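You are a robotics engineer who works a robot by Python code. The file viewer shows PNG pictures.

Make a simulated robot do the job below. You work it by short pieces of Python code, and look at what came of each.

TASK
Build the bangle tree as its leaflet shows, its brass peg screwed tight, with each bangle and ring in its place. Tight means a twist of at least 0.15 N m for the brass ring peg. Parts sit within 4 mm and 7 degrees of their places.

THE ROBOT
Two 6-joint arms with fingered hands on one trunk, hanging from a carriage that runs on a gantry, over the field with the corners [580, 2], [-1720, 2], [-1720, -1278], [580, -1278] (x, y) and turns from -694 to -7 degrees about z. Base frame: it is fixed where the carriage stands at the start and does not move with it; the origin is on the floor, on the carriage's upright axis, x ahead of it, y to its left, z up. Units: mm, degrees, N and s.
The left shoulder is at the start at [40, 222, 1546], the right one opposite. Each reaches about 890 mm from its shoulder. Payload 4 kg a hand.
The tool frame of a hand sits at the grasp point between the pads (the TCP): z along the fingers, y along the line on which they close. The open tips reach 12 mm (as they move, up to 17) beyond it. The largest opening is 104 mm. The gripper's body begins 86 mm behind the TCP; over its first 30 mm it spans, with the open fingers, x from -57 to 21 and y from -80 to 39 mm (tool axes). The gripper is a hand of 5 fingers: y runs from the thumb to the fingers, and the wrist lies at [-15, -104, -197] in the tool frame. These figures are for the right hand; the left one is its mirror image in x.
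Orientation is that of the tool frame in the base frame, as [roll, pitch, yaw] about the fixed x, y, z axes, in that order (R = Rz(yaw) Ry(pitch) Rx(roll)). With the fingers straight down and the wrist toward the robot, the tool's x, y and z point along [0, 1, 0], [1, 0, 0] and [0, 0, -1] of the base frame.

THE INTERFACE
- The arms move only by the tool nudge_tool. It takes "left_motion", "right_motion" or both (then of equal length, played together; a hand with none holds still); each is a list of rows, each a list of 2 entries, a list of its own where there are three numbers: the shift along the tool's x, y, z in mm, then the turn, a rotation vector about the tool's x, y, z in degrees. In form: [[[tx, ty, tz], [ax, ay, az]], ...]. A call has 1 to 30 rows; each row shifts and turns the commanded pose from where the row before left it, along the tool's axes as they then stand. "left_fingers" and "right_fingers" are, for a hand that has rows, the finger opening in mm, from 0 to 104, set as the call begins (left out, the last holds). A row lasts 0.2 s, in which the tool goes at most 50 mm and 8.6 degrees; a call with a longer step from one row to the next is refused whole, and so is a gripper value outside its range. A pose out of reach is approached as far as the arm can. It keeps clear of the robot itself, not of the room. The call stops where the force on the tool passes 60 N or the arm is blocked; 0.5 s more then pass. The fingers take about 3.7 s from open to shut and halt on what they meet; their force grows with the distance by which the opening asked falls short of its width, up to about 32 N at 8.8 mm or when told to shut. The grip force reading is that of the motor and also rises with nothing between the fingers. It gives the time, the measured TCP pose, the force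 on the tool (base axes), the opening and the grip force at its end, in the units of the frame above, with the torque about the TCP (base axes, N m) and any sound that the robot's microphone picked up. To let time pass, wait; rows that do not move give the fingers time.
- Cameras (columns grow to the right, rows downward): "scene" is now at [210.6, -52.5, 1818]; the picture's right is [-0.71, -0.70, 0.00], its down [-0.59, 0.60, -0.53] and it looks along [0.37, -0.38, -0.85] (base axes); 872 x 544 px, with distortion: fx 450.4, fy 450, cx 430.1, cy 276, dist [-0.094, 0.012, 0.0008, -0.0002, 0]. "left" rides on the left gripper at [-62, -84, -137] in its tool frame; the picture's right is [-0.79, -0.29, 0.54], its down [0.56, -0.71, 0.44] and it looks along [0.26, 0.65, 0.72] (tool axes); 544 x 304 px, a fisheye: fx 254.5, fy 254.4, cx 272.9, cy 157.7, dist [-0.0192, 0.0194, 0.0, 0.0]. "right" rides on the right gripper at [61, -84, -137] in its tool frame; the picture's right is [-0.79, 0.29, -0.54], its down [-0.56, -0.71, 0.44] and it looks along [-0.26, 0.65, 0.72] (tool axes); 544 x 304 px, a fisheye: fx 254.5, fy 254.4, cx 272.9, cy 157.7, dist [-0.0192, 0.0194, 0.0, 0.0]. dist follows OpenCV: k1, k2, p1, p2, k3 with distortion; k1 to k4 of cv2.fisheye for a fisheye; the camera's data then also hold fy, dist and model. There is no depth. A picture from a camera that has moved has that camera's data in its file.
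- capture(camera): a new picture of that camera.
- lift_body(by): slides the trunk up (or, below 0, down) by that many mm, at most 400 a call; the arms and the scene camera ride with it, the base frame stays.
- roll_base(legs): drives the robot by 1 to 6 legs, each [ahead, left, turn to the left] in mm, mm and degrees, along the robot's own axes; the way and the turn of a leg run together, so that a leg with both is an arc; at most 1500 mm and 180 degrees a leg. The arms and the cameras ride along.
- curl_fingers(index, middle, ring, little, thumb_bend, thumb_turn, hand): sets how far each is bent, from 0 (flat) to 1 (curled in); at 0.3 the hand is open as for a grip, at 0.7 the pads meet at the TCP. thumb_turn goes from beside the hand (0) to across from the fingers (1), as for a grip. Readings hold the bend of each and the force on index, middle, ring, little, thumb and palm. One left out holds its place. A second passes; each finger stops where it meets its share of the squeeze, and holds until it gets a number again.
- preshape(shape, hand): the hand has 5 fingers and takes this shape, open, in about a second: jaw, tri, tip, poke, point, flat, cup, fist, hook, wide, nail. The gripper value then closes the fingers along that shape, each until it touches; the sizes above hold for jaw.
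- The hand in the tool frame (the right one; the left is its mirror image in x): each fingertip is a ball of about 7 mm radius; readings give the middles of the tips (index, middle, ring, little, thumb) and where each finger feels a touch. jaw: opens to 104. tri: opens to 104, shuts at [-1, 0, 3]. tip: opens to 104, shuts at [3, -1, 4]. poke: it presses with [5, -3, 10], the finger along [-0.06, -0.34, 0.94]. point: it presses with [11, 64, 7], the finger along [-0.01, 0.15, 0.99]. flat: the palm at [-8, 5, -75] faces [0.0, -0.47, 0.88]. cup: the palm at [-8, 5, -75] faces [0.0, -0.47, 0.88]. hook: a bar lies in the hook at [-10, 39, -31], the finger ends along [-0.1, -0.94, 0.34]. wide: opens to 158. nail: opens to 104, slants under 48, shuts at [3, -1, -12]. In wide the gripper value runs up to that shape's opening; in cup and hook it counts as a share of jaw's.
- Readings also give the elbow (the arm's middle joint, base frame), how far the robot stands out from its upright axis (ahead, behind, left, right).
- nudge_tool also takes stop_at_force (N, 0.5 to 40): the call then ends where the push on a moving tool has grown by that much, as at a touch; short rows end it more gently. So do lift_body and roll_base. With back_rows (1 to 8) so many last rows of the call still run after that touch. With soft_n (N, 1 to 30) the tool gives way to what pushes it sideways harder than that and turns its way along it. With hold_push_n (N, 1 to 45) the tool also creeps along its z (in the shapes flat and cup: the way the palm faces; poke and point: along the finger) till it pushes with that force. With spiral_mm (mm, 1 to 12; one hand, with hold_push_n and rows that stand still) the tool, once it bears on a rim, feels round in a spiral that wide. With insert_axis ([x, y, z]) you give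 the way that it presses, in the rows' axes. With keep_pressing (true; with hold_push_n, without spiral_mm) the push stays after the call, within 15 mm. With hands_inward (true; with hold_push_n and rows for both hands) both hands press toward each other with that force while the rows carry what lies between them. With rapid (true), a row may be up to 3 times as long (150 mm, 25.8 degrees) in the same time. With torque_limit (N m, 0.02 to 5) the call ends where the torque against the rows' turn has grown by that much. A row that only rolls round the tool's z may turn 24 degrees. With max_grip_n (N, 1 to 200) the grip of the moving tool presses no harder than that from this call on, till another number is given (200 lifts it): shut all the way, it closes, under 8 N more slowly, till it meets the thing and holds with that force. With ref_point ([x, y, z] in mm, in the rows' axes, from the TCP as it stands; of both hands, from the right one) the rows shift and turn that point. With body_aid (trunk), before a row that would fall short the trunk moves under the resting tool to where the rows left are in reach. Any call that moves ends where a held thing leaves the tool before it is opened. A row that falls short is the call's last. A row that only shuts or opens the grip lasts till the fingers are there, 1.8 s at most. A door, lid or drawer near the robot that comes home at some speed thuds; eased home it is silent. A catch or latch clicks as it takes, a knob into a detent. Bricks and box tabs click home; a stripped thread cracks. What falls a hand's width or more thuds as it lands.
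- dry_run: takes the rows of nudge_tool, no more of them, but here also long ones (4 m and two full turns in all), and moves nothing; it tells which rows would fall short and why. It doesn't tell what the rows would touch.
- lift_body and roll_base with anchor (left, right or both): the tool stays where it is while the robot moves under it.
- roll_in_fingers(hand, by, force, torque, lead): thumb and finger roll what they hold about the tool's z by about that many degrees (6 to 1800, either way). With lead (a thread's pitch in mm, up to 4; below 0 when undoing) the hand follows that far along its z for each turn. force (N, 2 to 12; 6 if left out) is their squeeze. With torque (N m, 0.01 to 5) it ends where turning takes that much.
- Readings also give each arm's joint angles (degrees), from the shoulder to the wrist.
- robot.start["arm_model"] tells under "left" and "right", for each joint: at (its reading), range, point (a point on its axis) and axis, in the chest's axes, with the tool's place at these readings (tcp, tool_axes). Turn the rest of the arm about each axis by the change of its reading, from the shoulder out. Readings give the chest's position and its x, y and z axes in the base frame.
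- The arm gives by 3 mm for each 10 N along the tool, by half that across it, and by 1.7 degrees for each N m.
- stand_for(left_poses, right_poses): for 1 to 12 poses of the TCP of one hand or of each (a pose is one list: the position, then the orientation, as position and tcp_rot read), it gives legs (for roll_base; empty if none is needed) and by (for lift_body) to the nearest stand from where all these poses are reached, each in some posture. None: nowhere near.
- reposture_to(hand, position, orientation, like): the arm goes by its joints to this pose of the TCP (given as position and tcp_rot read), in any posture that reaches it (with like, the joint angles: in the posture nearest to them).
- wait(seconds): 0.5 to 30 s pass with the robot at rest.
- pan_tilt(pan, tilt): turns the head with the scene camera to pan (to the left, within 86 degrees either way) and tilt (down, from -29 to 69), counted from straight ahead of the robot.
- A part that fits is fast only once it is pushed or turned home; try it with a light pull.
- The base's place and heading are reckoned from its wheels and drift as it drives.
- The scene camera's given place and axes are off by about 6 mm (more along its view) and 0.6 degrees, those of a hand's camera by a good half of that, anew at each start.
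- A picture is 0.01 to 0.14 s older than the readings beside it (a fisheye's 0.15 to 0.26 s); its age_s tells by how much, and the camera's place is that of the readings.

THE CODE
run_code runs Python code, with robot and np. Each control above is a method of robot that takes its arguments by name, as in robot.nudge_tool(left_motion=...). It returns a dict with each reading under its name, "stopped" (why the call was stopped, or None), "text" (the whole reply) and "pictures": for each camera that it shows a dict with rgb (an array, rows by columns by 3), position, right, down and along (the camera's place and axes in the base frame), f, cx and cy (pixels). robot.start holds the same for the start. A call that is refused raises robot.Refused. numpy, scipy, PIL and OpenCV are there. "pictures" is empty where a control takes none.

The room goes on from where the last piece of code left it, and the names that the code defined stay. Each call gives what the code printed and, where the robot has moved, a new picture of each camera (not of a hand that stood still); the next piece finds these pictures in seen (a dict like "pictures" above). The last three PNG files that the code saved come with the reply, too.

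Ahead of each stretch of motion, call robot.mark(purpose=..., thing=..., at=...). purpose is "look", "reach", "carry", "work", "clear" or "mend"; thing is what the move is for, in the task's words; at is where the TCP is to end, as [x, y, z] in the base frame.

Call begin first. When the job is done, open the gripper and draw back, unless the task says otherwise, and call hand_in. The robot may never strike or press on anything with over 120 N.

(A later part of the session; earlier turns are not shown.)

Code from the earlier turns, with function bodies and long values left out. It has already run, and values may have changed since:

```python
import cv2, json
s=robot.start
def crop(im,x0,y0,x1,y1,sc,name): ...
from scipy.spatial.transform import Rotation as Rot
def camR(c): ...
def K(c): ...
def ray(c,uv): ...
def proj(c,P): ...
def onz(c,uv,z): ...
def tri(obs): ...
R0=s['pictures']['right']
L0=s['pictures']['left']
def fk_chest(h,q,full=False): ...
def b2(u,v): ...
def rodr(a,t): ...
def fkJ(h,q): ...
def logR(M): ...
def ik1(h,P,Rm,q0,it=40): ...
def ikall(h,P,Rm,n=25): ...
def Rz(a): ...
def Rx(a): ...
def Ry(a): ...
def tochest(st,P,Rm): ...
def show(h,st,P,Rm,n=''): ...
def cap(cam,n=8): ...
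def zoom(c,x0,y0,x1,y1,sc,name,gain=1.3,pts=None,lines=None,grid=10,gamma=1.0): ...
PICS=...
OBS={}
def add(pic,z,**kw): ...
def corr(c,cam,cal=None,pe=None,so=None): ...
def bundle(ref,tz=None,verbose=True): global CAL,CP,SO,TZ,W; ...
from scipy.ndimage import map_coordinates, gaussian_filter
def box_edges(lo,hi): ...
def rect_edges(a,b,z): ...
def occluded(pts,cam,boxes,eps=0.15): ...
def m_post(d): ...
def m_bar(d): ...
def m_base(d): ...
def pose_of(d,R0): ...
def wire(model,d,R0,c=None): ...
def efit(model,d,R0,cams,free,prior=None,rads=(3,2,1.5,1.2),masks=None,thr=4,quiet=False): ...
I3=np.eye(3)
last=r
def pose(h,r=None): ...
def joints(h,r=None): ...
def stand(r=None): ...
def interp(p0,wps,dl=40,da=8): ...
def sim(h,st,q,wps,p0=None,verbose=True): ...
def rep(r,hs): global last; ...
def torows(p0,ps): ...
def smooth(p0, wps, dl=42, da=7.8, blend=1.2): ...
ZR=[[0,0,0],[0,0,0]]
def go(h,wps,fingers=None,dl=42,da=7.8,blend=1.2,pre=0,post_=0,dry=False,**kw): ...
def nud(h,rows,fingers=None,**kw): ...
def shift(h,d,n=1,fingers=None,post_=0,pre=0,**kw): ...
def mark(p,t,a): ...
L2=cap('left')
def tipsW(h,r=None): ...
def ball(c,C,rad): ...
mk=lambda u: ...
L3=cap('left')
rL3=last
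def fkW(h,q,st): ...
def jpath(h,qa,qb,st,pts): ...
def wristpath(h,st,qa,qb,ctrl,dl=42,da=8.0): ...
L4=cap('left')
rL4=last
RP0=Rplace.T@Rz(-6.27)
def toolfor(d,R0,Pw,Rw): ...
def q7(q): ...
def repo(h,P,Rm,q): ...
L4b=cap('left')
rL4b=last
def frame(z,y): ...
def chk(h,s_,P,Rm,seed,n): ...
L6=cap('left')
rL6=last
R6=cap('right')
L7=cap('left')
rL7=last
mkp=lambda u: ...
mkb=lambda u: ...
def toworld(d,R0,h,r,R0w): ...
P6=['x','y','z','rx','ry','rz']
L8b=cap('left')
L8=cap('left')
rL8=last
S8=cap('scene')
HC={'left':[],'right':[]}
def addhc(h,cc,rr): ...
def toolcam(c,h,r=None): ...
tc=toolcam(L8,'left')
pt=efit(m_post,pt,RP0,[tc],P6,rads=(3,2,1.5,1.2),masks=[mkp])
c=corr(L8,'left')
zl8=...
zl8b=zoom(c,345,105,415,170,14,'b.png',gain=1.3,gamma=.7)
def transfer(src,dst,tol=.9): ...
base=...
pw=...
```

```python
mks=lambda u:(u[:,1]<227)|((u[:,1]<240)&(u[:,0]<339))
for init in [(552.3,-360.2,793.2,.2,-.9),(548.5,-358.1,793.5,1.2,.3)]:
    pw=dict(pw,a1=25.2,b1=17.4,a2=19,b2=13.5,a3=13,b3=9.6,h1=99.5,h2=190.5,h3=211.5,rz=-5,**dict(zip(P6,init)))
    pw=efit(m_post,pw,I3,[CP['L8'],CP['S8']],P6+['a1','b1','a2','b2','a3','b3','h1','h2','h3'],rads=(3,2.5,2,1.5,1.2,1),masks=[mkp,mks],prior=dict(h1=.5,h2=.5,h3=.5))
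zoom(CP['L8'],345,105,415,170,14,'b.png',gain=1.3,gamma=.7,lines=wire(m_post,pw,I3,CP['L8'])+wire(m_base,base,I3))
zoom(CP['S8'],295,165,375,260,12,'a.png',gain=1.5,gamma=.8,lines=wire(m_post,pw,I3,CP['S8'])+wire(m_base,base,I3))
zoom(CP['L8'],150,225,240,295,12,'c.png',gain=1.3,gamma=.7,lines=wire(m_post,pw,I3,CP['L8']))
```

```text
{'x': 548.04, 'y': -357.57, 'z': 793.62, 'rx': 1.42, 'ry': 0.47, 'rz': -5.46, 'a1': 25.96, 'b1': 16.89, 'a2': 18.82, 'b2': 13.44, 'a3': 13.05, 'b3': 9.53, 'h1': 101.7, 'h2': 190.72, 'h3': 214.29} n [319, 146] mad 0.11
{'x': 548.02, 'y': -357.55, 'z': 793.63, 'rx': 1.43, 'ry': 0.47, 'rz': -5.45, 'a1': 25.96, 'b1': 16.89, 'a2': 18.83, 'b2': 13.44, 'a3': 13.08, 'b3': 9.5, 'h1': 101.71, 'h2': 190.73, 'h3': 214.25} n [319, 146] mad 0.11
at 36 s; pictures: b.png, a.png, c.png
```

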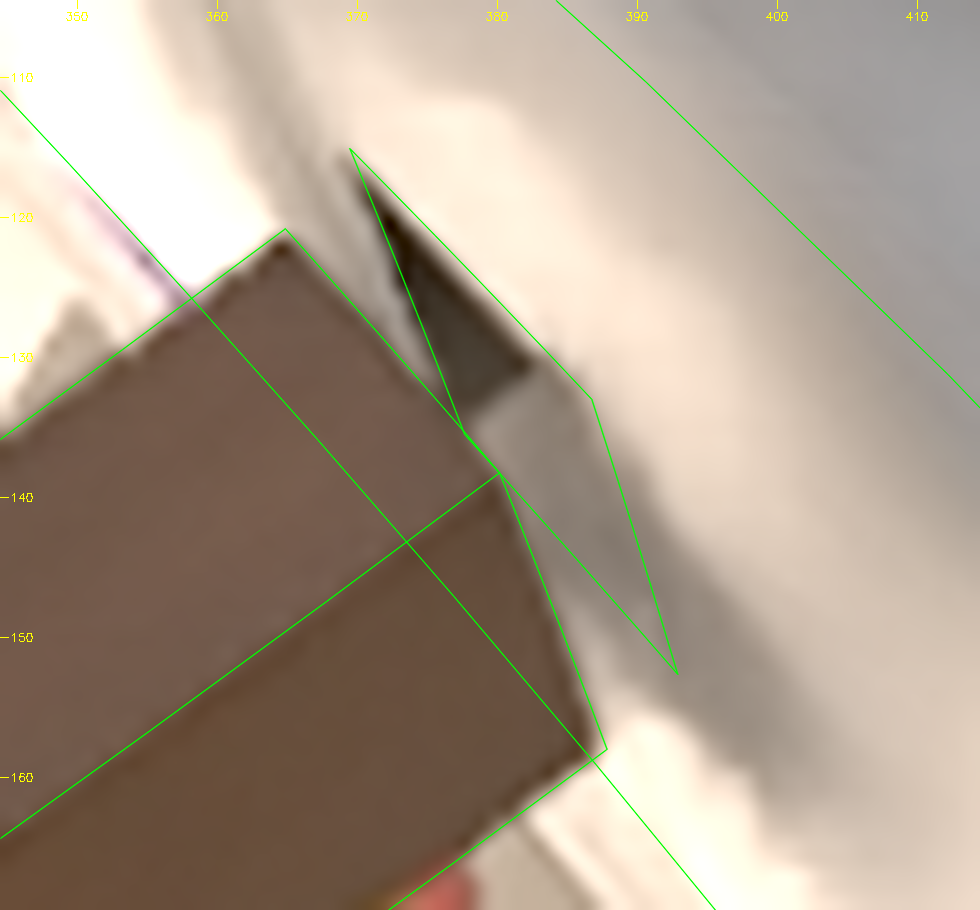

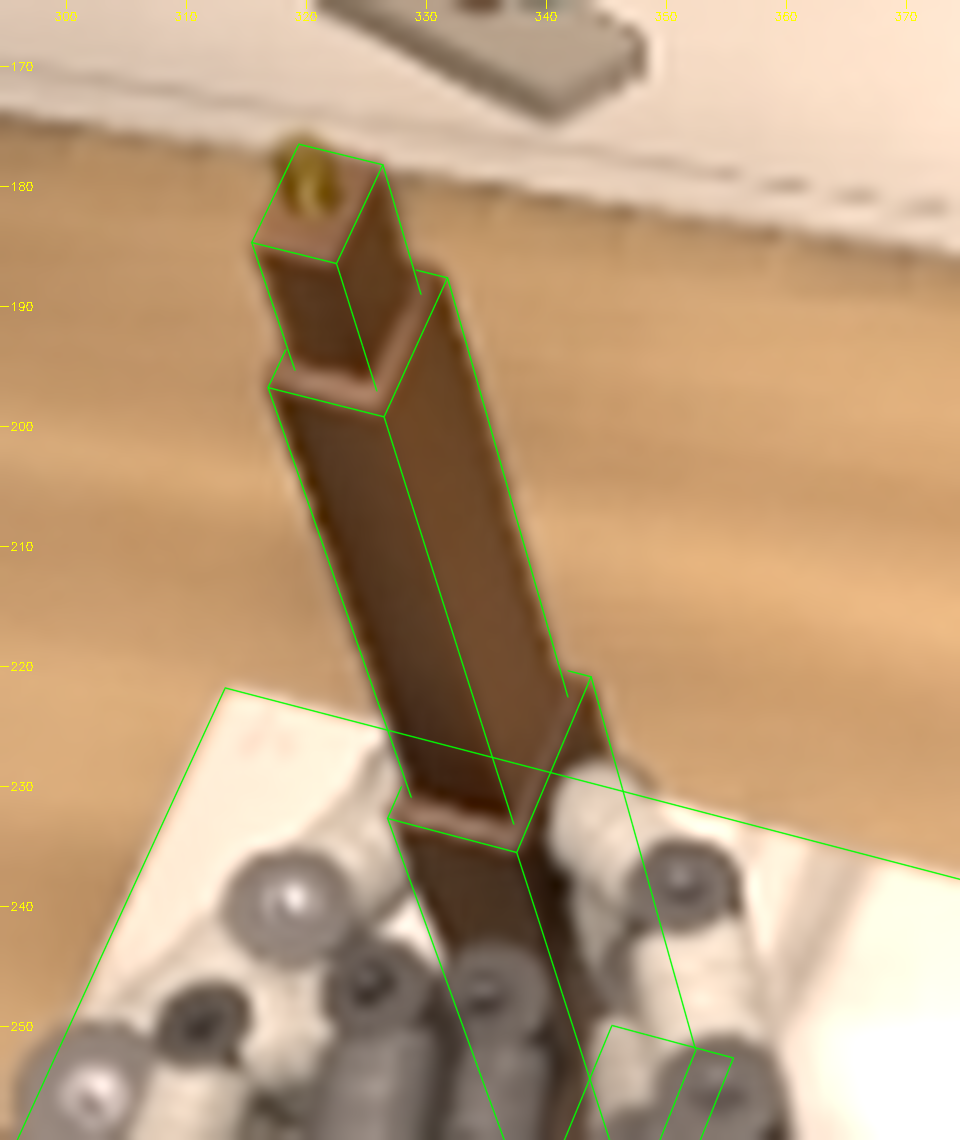

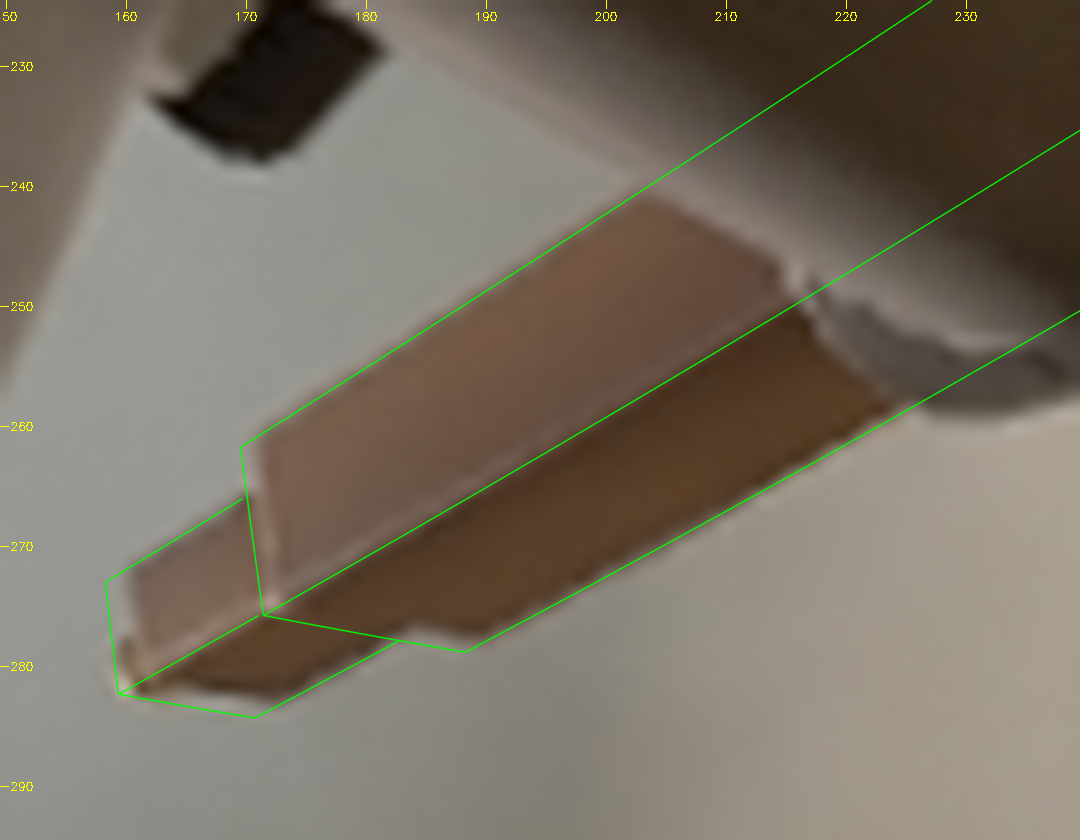

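```python
def midplane(c,p0,ax,hs,halfw,rad=2.5):
    im=c['rgbf'];G=[gaussian_filter(im[...,k],.5) for k in range(3)];out=[]
    n=np.cross(ax,p0-c['position']);n/=np.linalg.norm(n)
    for h in hs:
        w=halfw(h,n);e=[]
        for sg in (-1,1):
            ss=sg*w+np.arange(-rad,rad,.05);uv=proj(c,p0+ax*h+np.outer(ss,n))
            pr=np.stack([map_coordinates(g,[uv[:,1],uv[:,0]],order=3) for g in G],-1);gr=np.linalg.norm(pr[10:]-pr[:-10],axis=1);e.append(ss[5:-5][gr.argmax()])
        out.append((h,np.mean(e),e[1]-e[0]))
    return n,np.array(out)
p0,Rw=pose_of(pw,I3);ax=Rw[:,2]
hw=lambda h,n:(abs(n@Rw[:,0])*pw['a1' if h<100 else 'a2' if h<190 else 'a3']+abs(n@Rw[:,1])*pw['b1' if h<100 else 'b2' if h<190 else 'b3'])/2
nS,oS=midplane(CP['S8'],p0,ax,np.arange(116,178,3.),hw);nL,oL=midplane(CP['L8'],p0,ax,np.r_[np.arange(4,58,3.),np.arange(140,182,3.)],hw)
print(nS,oS.T);print(nL,oL.T)
fS=np.polyfit(oS[:,0],oS[:,1],1);fL=np.polyfit(oL[:,0],oL[:,1],1)
for h in (0,79,200):print(h,p0+ax*h+np.linalg.solve([nS,nL,ax],[np.polyval(fS,h),np.polyval(fL,h),0]))
```

```text
[-0.51  0.86  0.03] [[116.   119.   122.   125.   128.   131.   134.   137.   140.   143.   146.   149.   152.   155.   158.   161.   164.   167.   170.   173.   176.  ]
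 [  0.2    0.27   0.12   0.2    0.25   0.15   0.27   0.17   0.05   0.1    0.15   0.02   0.05  -0.03   0.15  -0.05   0.1    0.07  -0.     0.2   -0.03]
 [ 21.73  21.98  21.98  21.63  21.83  21.83  21.78  21.88  21.93  21.93  21.73  21.68  21.93  21.88  22.23  22.13  21.83  22.08  22.03  22.03  22.08]]
[0.61 0.79 0.01] [[  4.     7.    10.    13.    16.    19.    22.    25.    28.    31.    34.    37.    40.    43.    46.    49.    52.    55.   140.   143.   146.   149.
  152.   155.   158.   161.   164.   167.   170.   173.   176.   179.  ]
 [ -0.58  -0.55   0.62  -1.35  -0.75  -0.53  -0.53  -0.58  -0.58  -0.53  -0.5   -0.58  -0.5   -0.53  -0.45  -0.43  -0.65  -0.55  -0.35   0.85   0.9   -0.3
   -0.48  -0.43  -0.33  -0.3   -0.25  -0.4   -0.55  -0.45  -0.28  -0.3 ]
 [ 28.12  28.07  30.62  29.87  28.37  28.22  28.32  27.92  28.22  28.02  27.97  28.02  28.17  28.32  28.17  27.72  27.87  28.07  21.37  18.67  18.77  21.47
   21.62  21.62  21.82  21.77  21.77  21.67  21.57  21.57  21.72  21.27]]
0 [ 546.96 -357.46  793.64]
79 [ 548.01 -359.51  872.61]
200 [ 549.61 -362.66  993.56]
at 36 s; pictures: none, as the robot has not moved
```

```python
def relmove(h,pivot,d,rv):
    P,Rm=pose(h);A=Rot.from_rotvec(rv,degrees=True).as_matrix();pivot=np.array(pivot,float);return pivot+np.array(d)+A@(P-pivot),A@Rm
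T1=relmove('left',(547,-357.5,793.6),(3.1,-3.5,-2.5),(-1.4,-0.7,-1.5))
mark('work','post of the bangle tree',T1[0]-[0,0,20])
ps=[T1,T1]+[(T1[0]-[0,0,2.0*i],T1[1]) for i in range(1,8)]
nud('left',torows(pose('left'),ps)+[ZR]*2,stop_at_force=4)
L9=cap('left');S9=cap('scene')
zoom(L9,345,105,415,170,14,'b.png',gain=1.3,gamma=.7)
```

```text
t 38.0 stopped: None
  left [548.1, -360.9, 855.3] [-97.6, -88.3, -89.8] F [0.4, 1.1, 0.2] M [-0.02, 0.04, 0.03] open 11.9 grip 32.5 [16.1, 15.2, 0.0, 0.0, 31.2, 0.0] 
   tips [[-7.0, 13.2, 3.6], [10.3, 11.7, 3.5], [26.2, -3.4, -65.7], [43.1, -7.4, -69.9], [-1.5, -14.6, 1.7]] q [-8.0, 19.6, 0.0, 112.3, 91.6, -39.4, -158.9]
   | left_mean force: [-0.13, -0.29, -0.37]
   | left_touch: [[-7.2, 8.8, 2.5], [9.4, 8.3, 3.1], -, -, [0.4, -9.4, 2.1]]
   | right_mean force: [0.21, -0.03, -0.1]
   | left joints allow a turn about the tool's z of: [50.0, -30.0]
at 38 s; pictures: scene, left, b.png
```

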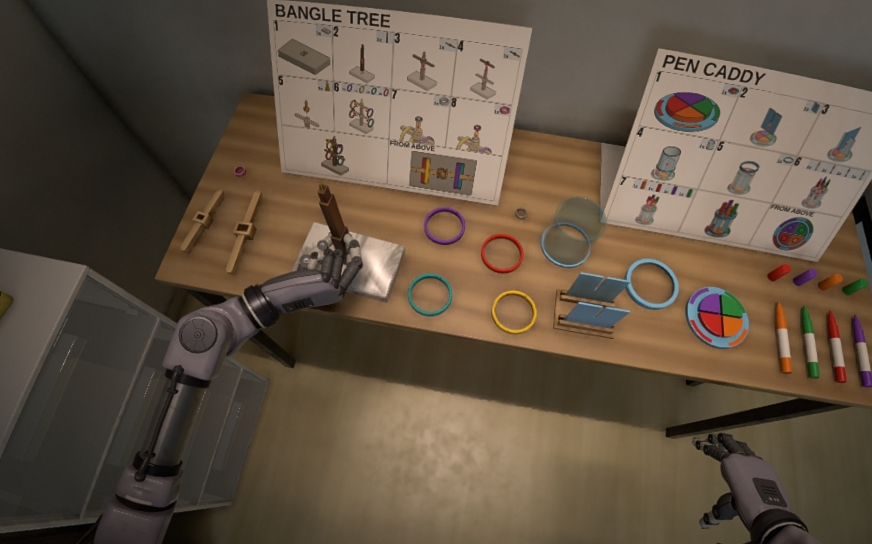

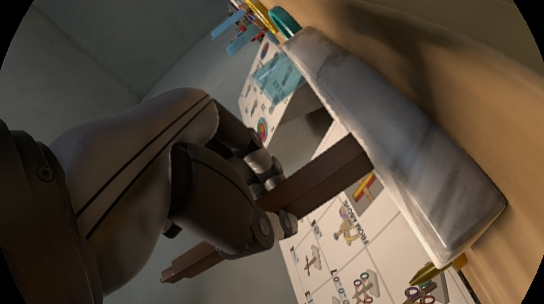

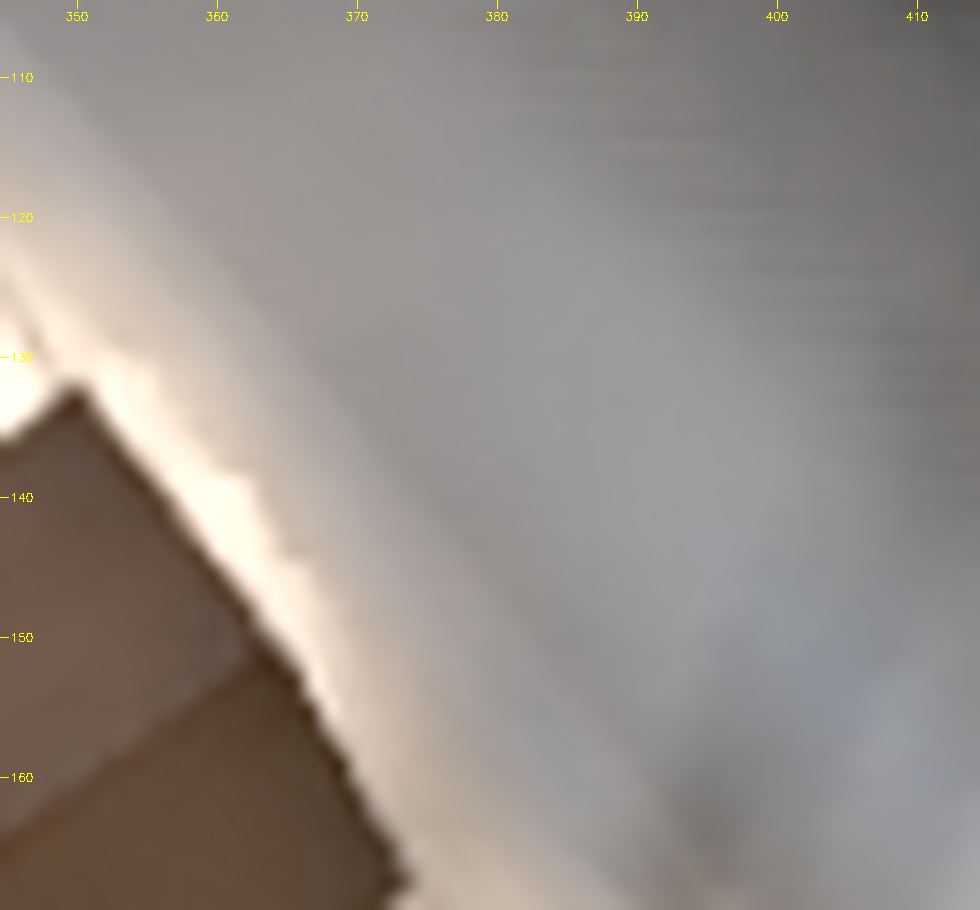

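```python
mark('work','post of the bangle tree',(548,-361,846))
r=shift('left',[0,0,-18],12,post_=3,stop_at_force=20)
```

```text
t 41.2 stopped: None
  left [547.6, -361.2, 843.0] [-76.0, -88.5, -111.3] F [-3.6, -1.0, 12.2] M [-0.1, 0.02, 0.0] open 11.9 grip 32.3 [16.3, 14.7, 0.1, 0.0, 30.3, 0.1] 
   tips [[-6.7, 12.7, 2.6], [10.3, 11.7, 3.5], [26.2, -3.4, -65.7], [43.1, -7.4, -69.9], [1.8, -13.9, 2.1]] q [-7.7, 19.2, 0.0, 109.5, 95.3, -39.5, -163.6]
   | left_mean force: [-3.06, -0.51, 11.99]
   | left_touch: [[-7.4, 8.3, 3.7], [10.6, 7.4, 2.8], -, -, [1.9, -10.5, 1.6]]
   | right_mean force: [-0.3, -0.03, 0.03]
   | left joints allow a turn about the tool's z of: [50.0, -20.0]
at 41 s; pictures: scene, left
```

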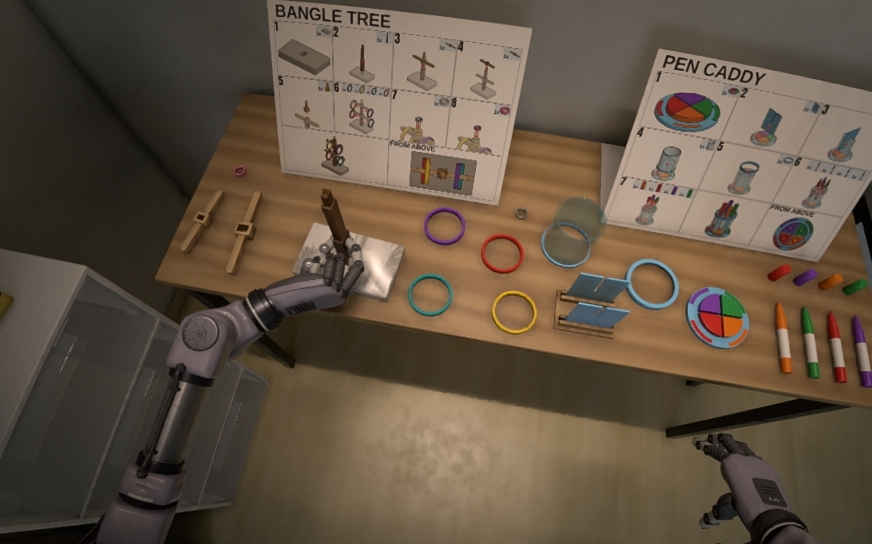

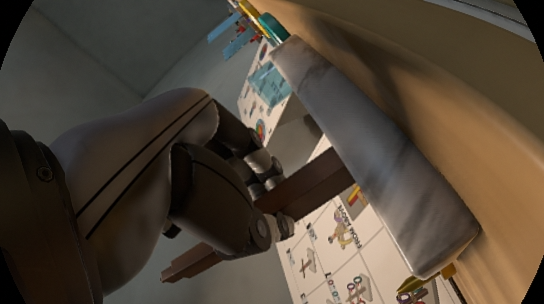

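```python
L10=cap('left');S10=cap('scene');rL10=last
pt8=efit(m_post,dict(pt,a1=25.5,b1=17.2,a2=19,b2=13.5,a3=13,b3=9.6,h1=99.5,h2=190.3,h3=211.5,x=-78.5,y=2.5,z=3.5,ry=.5),RP0,[toolcam(L8,'left')],P6,rads=(5,3,2,1.5,1.2),masks=[mkp])
for LL in (L8,L9,L10):
    a=cv2.cvtColor(L8['rgb'],cv2.COLOR_RGB2GRAY);b=cv2.cvtColor(LL['rgb'],cv2.COLOR_RGB2GRAY)
    o=cv2.calcOpticalFlowPyrLK(a,b,np.float32([[[168,274]]]),None,winSize=(21,21),maxLevel=1)[0];print(o)
tc=toolcam(L8,'left');print(proj(tc,[[125,-5,3],[126,-5,3],[125,-4,3]]))
zoom(L8,150,225,240,295,10,'a.png',gain=1.3,gamma=.7);zoom(L10,150,225,240,295,10,'b.png',gain=1.3,gamma=.7)
c=corr(L10,'left');pz=dict(pt8,x=550.6,y=-360.8,z=768,rx=0,ry=0,rz=-6.1)
zoom(c,136,0,544,304,4,'c.png',gain=1.2,gamma=.8,grid=20,lines=wire(m_post,pz,I3,c)+wire(m_base,base,I3,c))
```

```text
{'x': -78.66, 'y': 2.02, 'z': 4.34, 'rx': 0.91, 'ry': 0.62, 'rz': -1.88} n [325] mad 0.08
[[[168. 274.]]]
[[[168.24 273.82]]]
[[[168.02 273.6 ]]]
[[172.06 275.52]
 [171.45 275.83]
 [171.93 274.52]]
at 41 s; pictures: a.png, b.png, c.png
```

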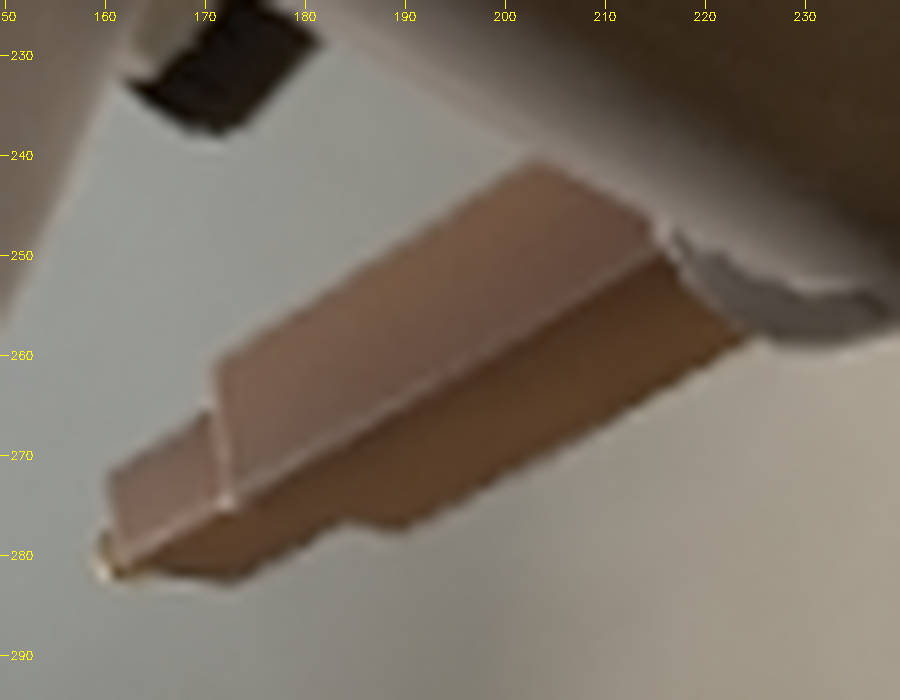

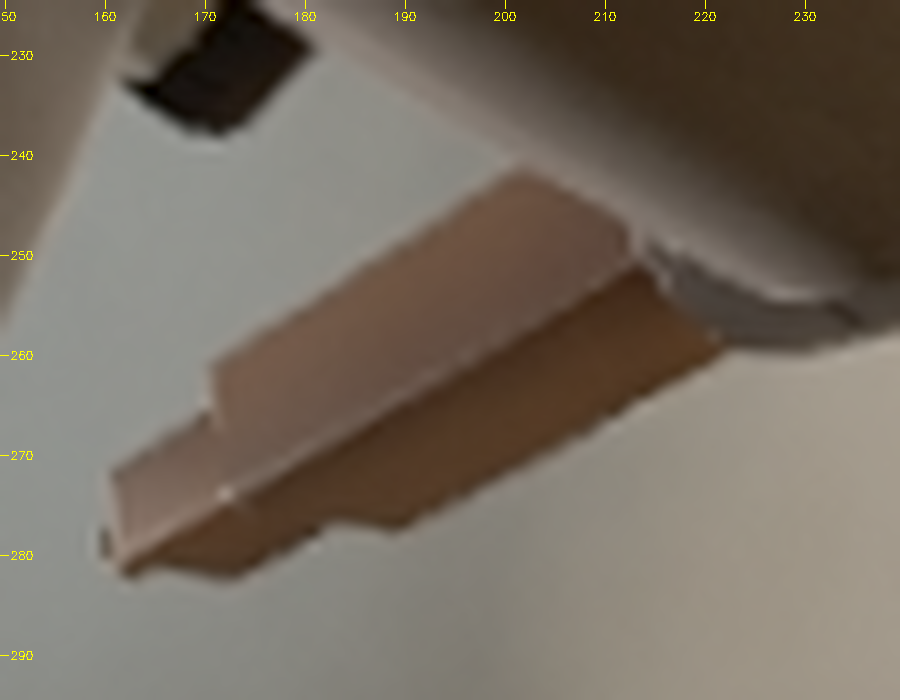

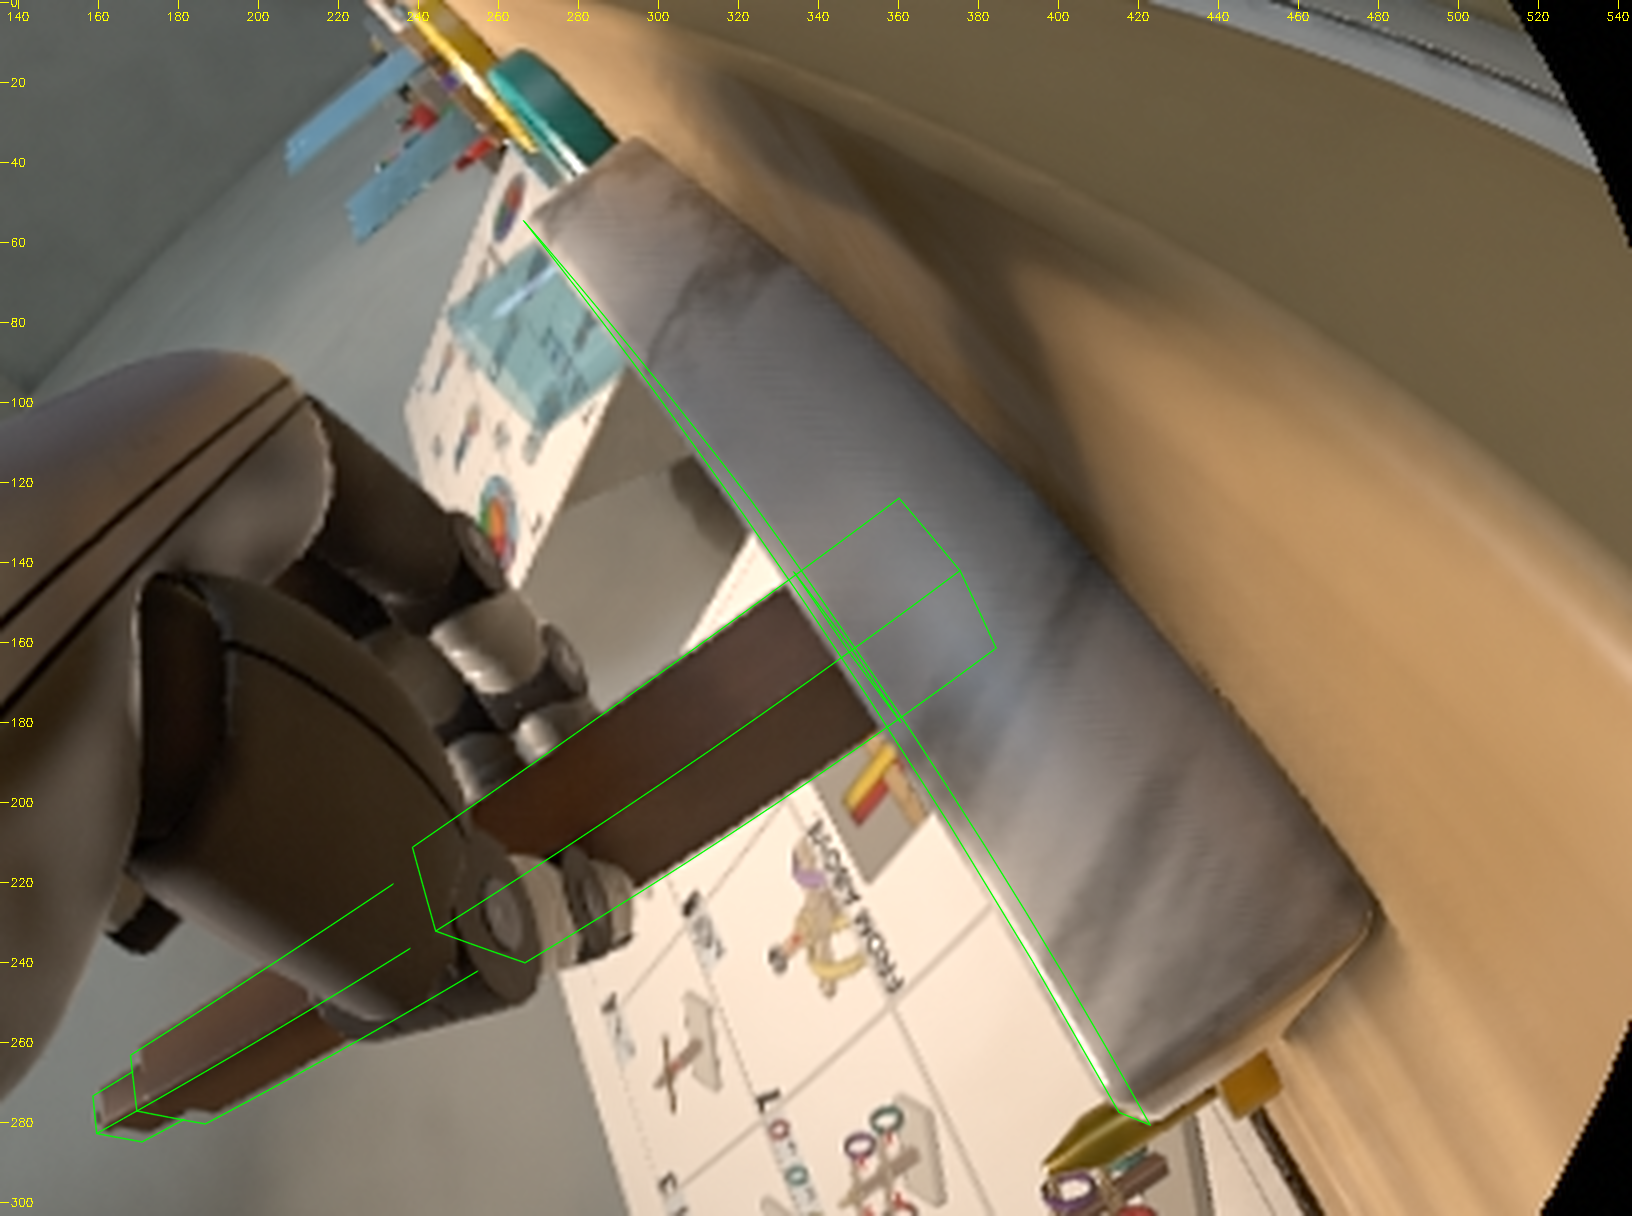

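```python
r=shift('left',[0,0,-6],4,post_=2,stop_at_force=14)
L11=cap('left',3);print(cv2.calcOpticalFlowPyrLK(a,cv2.cvtColor(L11['rgb'],cv2.COLOR_RGB2GRAY),np.float32([[[168,274]]]),None,winSize=(21,21),maxLevel=1)[0])
```

```text
t 42.6 stopped: None
  left [549.2, -361.2, 838.8] [-62.6, -88.6, -124.9] F [-5.3, 0.3, 18.3] M [-0.19, -0.04, 0.02] open 11.8 grip 31.3 [16.7, 15.5, 0.0, 0.0, 31.4, 0.0] 
   tips [[-7.5, 12.9, 2.8], [10.6, 12.6, 3.5], [26.2, -3.4, -65.7], [43.1, -7.4, -69.9], [5.0, -13.9, 2.0]] q [-7.5, 19.2, 0.0, 108.4, 96.7, -39.7, -165.3]
   | left_mean force: [-3.92, -0.48, 18.11]
   | left_touch: [[-6.5, 9.8, 2.1], [10.3, 8.9, 3.1], -, -, [4.6, -8.4, 2.4]]
   | right_mean force: [0.23, -0.16, 0.44]
   | left joints allow a turn about the tool's z of: [50.0, -10.0]
[[[167.06 274.2 ]]]
at 43 s; pictures: scene, left
```

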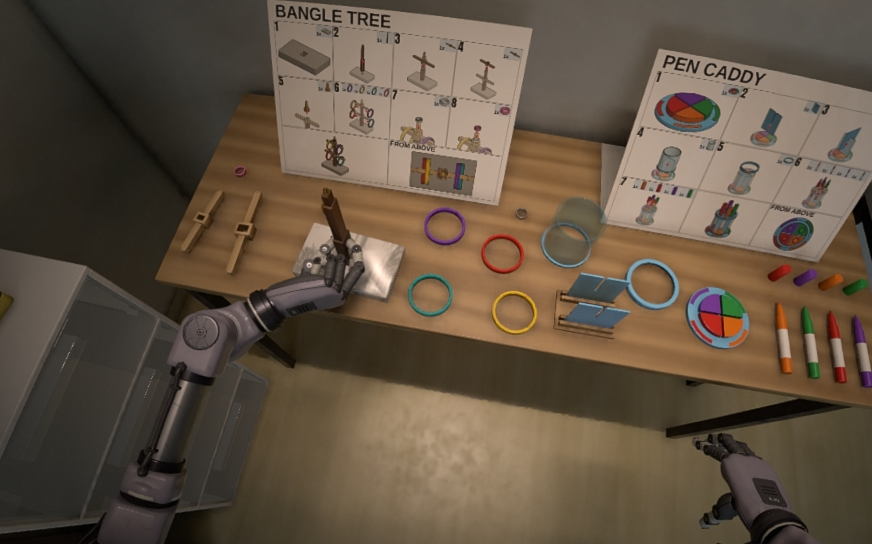

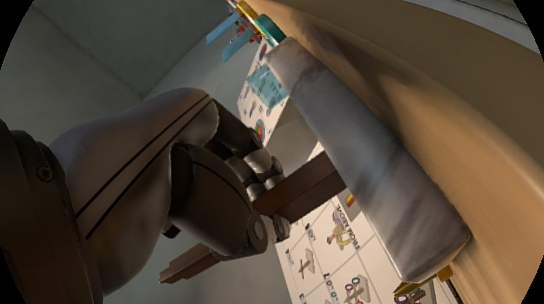

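```python
S11=cap('scene')
def lk(A,B,p,w=15,g=None):
    a_=cv2.cvtColor(A['rgb'],cv2.COLOR_RGB2GRAY);b_=cv2.cvtColor(B['rgb'],cv2.COLOR_RGB2GRAY)
    return cv2.calcOpticalFlowPyrLK(a_,b_,np.float32([[p]]),np.float32([[p if g is None else g]]),winSize=(w,w),maxLevel=0,flags=cv2.OPTFLOW_USE_INITIAL_FLOW,criteria=(3,60,1e-3))[0][0,0]-p
for SS,g in [(S8,(325,192)),(S10,(330,202)),(S11,(330,202))]:
    print(lk(S9,SS,(328,199),17,g),lk(S9,SS,(402,247)),lk(S9,SS,(283,170)))
print(proj(CP['S8'],[[550.6,-360.8,z+192] for z in (793.6,776.5,770,765,762)]))
```

```text
[-1.78 -6.79] [ 0.09 -0.01] [0.04 0.11]
[2.44 4.02] [0.1  0.33] [0.18 0.23]
[2.92 3.62] [0.25 0.46] [0.3  0.36]
[[323.25 190.82]
 [325.94 198.17]
 [326.92 200.86]
 [327.67 202.9 ]
 [328.12 204.11]]
at 43 s; pictures: none, as the robot has not moved
```

```python
r=shift('left',[0,0,14],4,post_=3)
S12=cap('scene');print(lk(S9,S12,(328,199),17,(330,202)),lk(S9,S12,(402,247)),lk(S9,S12,(283,170)))
```

```text
t 44.3 stopped: None
  left [548.0, -360.7, 845.0] [-93.8, -88.4, -93.6] F [0.0, -0.5, -0.8] M [-0.06, 0.03, 0.0] open 11.8 grip 32.1 [14.9, 15.7, 0.0, 0.0, 29.7, 0.0] 
   tips [[-7.3, 12.8, 4.8], [10.6, 12.6, 3.5], [26.2, -3.4, -65.7], [43.1, -7.4, -69.9], [4.9, -12.5, 2.5]] q [-7.8, 19.2, 0.0, 110.3, 93.6, -39.6, -161.7]
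   | left_mean force: [-0.09, -0.28, -0.79]
   | left_touch: [[-7.5, 9.1, 2.9], [10.5, 8.1, 2.5], -, -, [5.0, -9.2, 3.0]]
   | right_mean force: [0.18, 0.19, -0.02]
   | left joints allow a turn about the tool's z of: [50.0, -20.0]
[2.69 2.58] [-0.12 -0.14] [-0.11 -0.03]
at 44 s; pictures: scene, left
```

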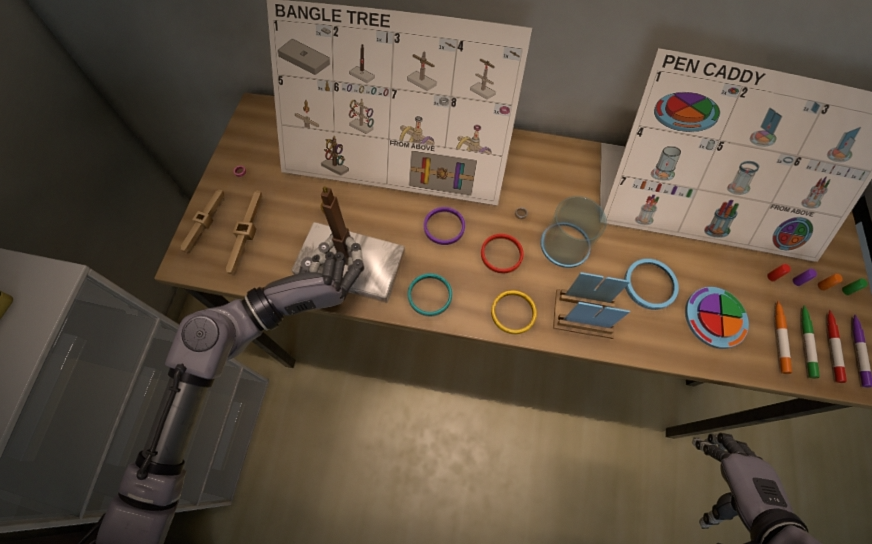

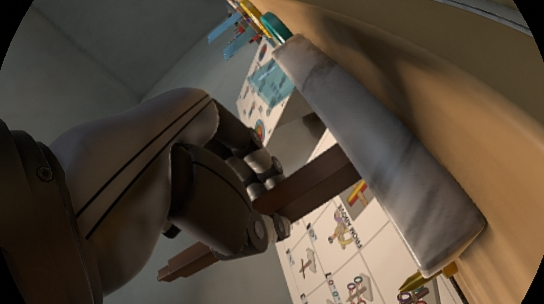

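```python
r=shift('left',[0,0,3],2,post_=3,stop_at_force=4)
S13=cap('scene');print(lk(S9,S13,(328,199),17,(330,202)),lk(S9,S13,(402,247)),lk(S9,S13,(283,170)))
```

```text
t 45.4 stopped: None
  left [548.6, -360.5, 848.7] [-98.8, -88.5, -88.7] F [-1.1, -0.6, -0.3] M [-0.12, 0.04, -0.03] open 11.8 grip 32.3 [14.9, 15.6, 0.1, 0.1, 29.4, 0.0] 
   tips [[-7.3, 12.8, 4.8], [10.6, 12.6, 3.5], [26.2, -3.4, -65.7], [43.1, -7.4, -69.9], [4.9, -12.5, 2.5]] q [-7.7, 19.4, 0.0, 110.9, 93.1, -39.5, -160.8]
   | left_mean force: [-0.64, -0.97, -0.68]
   | left_touch: [[-7.6, 9.1, 3.3], [10.0, 9.2, 3.2], -, -, [4.7, -9.7, 2.2]]
   | right_mean force: [0.25, 0.28, 0.07]
   | left joints allow a turn about the tool's z of: [50.0, -20.0]
[2.11 0.26] [-0.15 -0.14] [-0.09 -0.04]
at 45 s; pictures: scene, left
```

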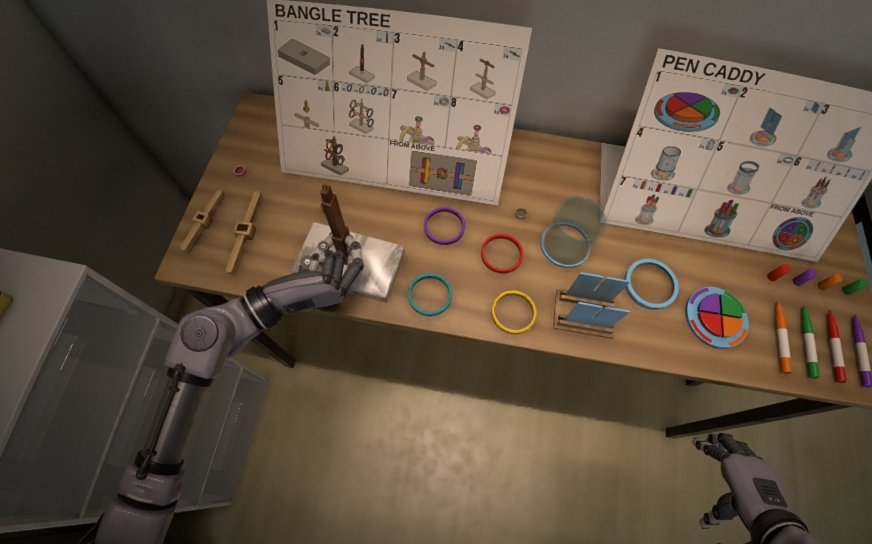

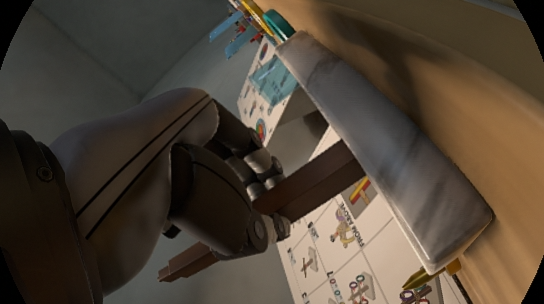

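```python
c=CP['L1'];Rb=Rz(base['rz']);Cb=np.array([base['x'],base['y'],base['z']])
ln=[[Cb+Rb@[12.8,-9.25,-d],Cb+Rb@[-12.8,-9.25,-d]] for d in (0,22)]
zh=zoom(c,486,78,520,112,30,'a.png',gain=1.0,lines=ln,grid=5)
zoom(c,486,78,520,112,30,'b.png',gain=1.0,grid=5)
ds=np.arange(-3,34,1.);g=c['rgbf'].mean(2)
for d in ds:
    uv=proj(c,np.array([Cb+Rb@[x,-9.25,-d] for x in np.linspace(0,10,11)]));print(d,round(map_coordinates(g,[uv[:,1],uv[:,0]],order=3).mean()),end=' | ')
```

```text
-3.0 200 | -2.0 205 | -1.0 171 | 0.0 105 | 1.0 64 | 2.0 61 | 3.0 68 | 4.0 69 | 5.0 69 | 6.0 69 | 7.0 69 | 8.0 69 | 9.0 69 | 10.0 69 | 11.0 69 | 12.0 69 | 13.0 69 | 14.0 69 | 15.0 67 | 16.0 66 | 17.0 65 | 18.0 62 | 19.0 61 | 20.0 66 | 21.0 79 | 22.0 94 | 23.0 101 | 24.0 98 | 25.0 98 | 26.0 121 | 27.0 166 | 28.0 208 | 29.0 225 | 30.0 225 | 31.0 221 | 32.0 220 | 33.0 220 |
at 45 s; pictures: a.png, b.png
```

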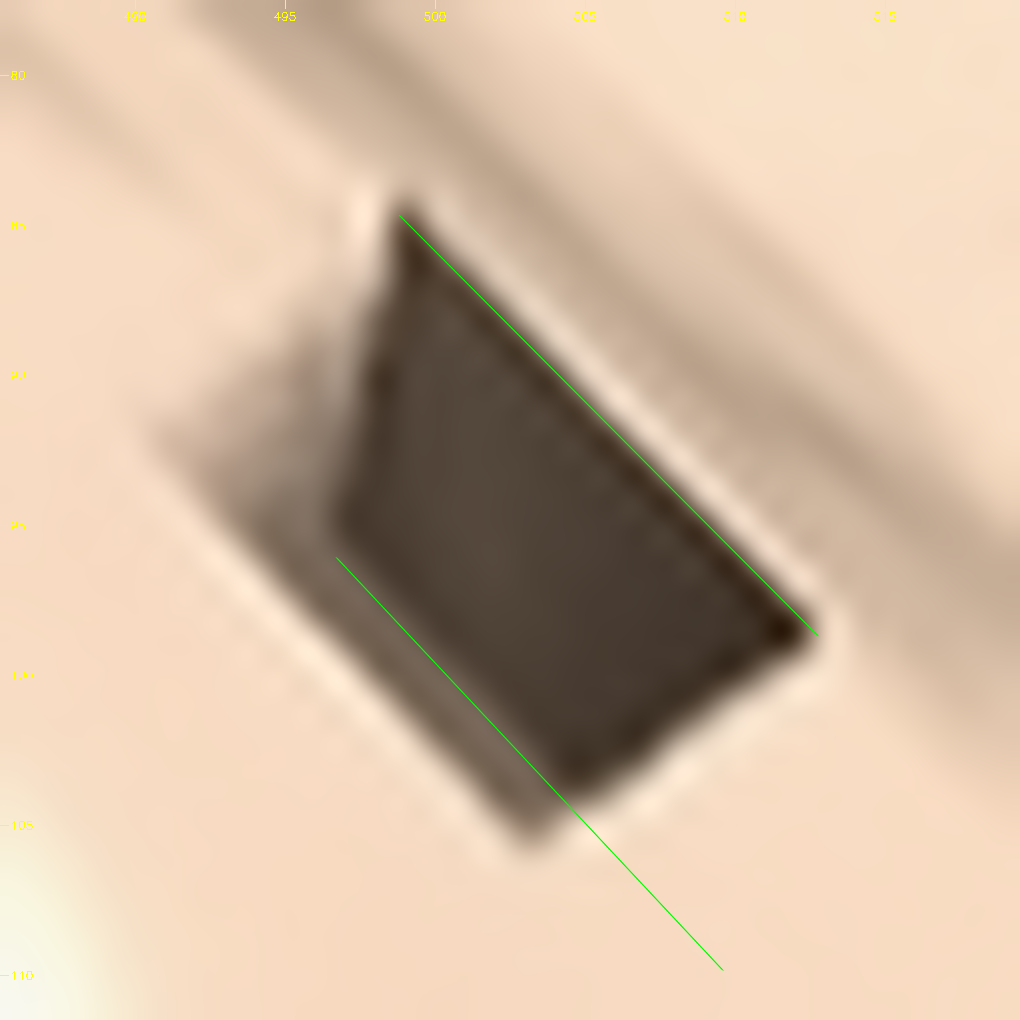

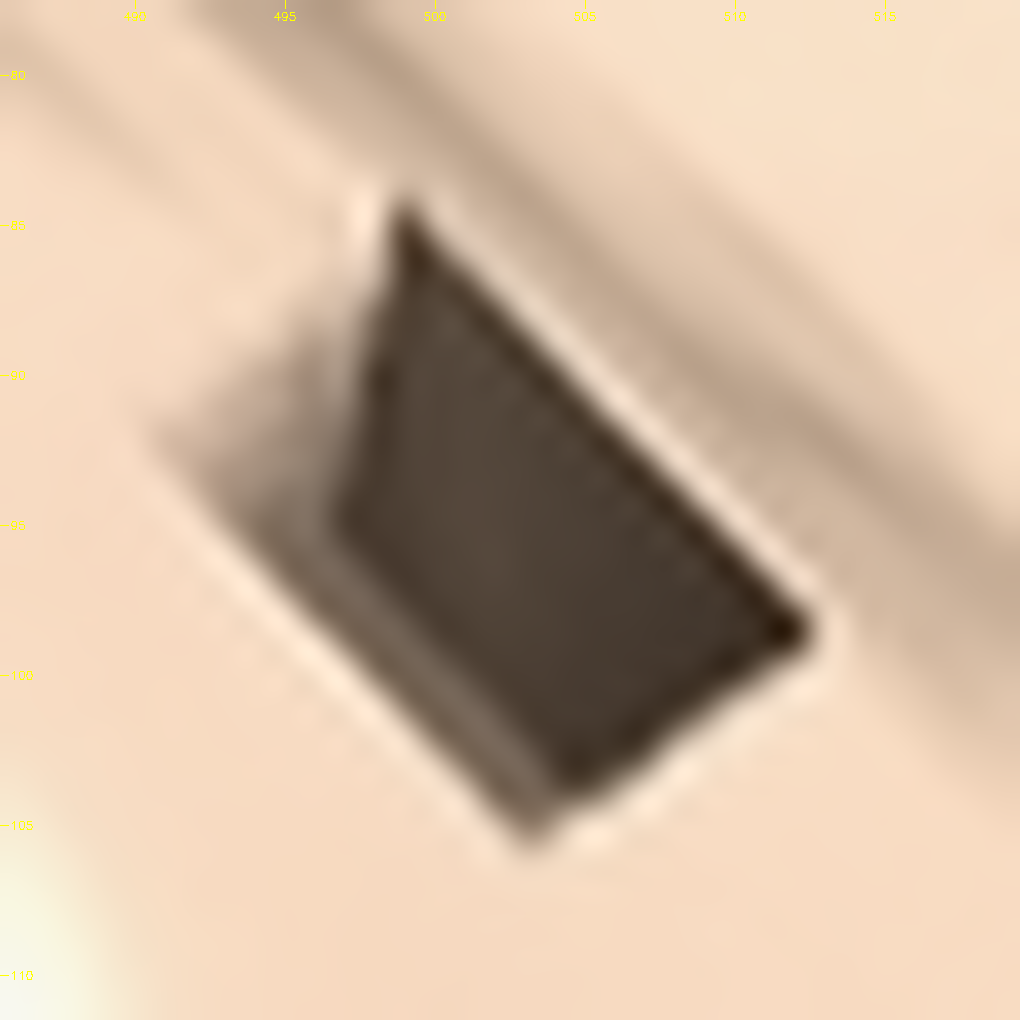

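```python
mark('work','post of the bangle tree',(548,-361,869))
r=shift('left',[0,0,20],4,post_=2)
L14=cap('left');S14=cap('scene')
p14=efit(m_post,pt8,RP0,[toolcam(L14,'left')],P6,rads=(7,5,3,2,1.5,1.2),masks=[mkp])
for d,rr in [(pt8,rL8),(p14,last)]:
    w=toworld(d,RP0,'left',rr,I3);print({k:round(float(w[k]),2) for k in P6})
zoom(L14,345,105,415,170,14,'b.png',gain=1.3,gamma=.7)
print(lk(S9,S14,(328,199),17,(327,193)),lk(S9,S14,(402,247)))
```

```text
t 46.8 stopped: None
  left [548.2, -362.1, 867.7] [-93.6, -88.3, -93.9] F [0.4, -0.9, -1.1] M [0.01, -0.02, -0.02] open 11.7 grip 31.9 [13.0, 16.8, 0.0, 0.0, 29.8, 0.0] 
   tips [[-7.0, 12.0, 2.8], [10.1, 13.7, 2.8], [26.2, -3.4, -65.7], [43.1, -7.4, -69.9], [7.9, -12.4, 1.2]] q [-7.9, 19.8, 0.0, 114.4, 89.2, -39.3, -155.6]
   | left_mean force: [0.27, -0.04, -0.5]
   | left_touch: [[-6.0, 7.5, 2.2], [11.4, 9.5, 2.5], -, -, [7.1, -9.4, 2.3]]
   | right_mean force: [-0.24, -0.01, -0.07]
   | left joints allow a turn about the tool's z of: [50.0, -30.0]
{'x': -79.6, 'y': 1.14, 'z': 14.3, 'rx': -0.1, 'ry': 5.12, 'rz': -2.94} n [94] mad 0.34
{'x': 548.73, 'y': -358.27, 'z': 793.68, 'rx': 1.18, 'ry': 0.33, 'rz': -4.7}
{'x': 562.39, 'y': -362.74, 'z': 788.08, 'rx': -1.9, 'ry': -4.79, 'rz': -7.8}
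[11.51 -4.08] [-0.06 -0.02]
at 47 s; pictures: scene, left, b.png
```

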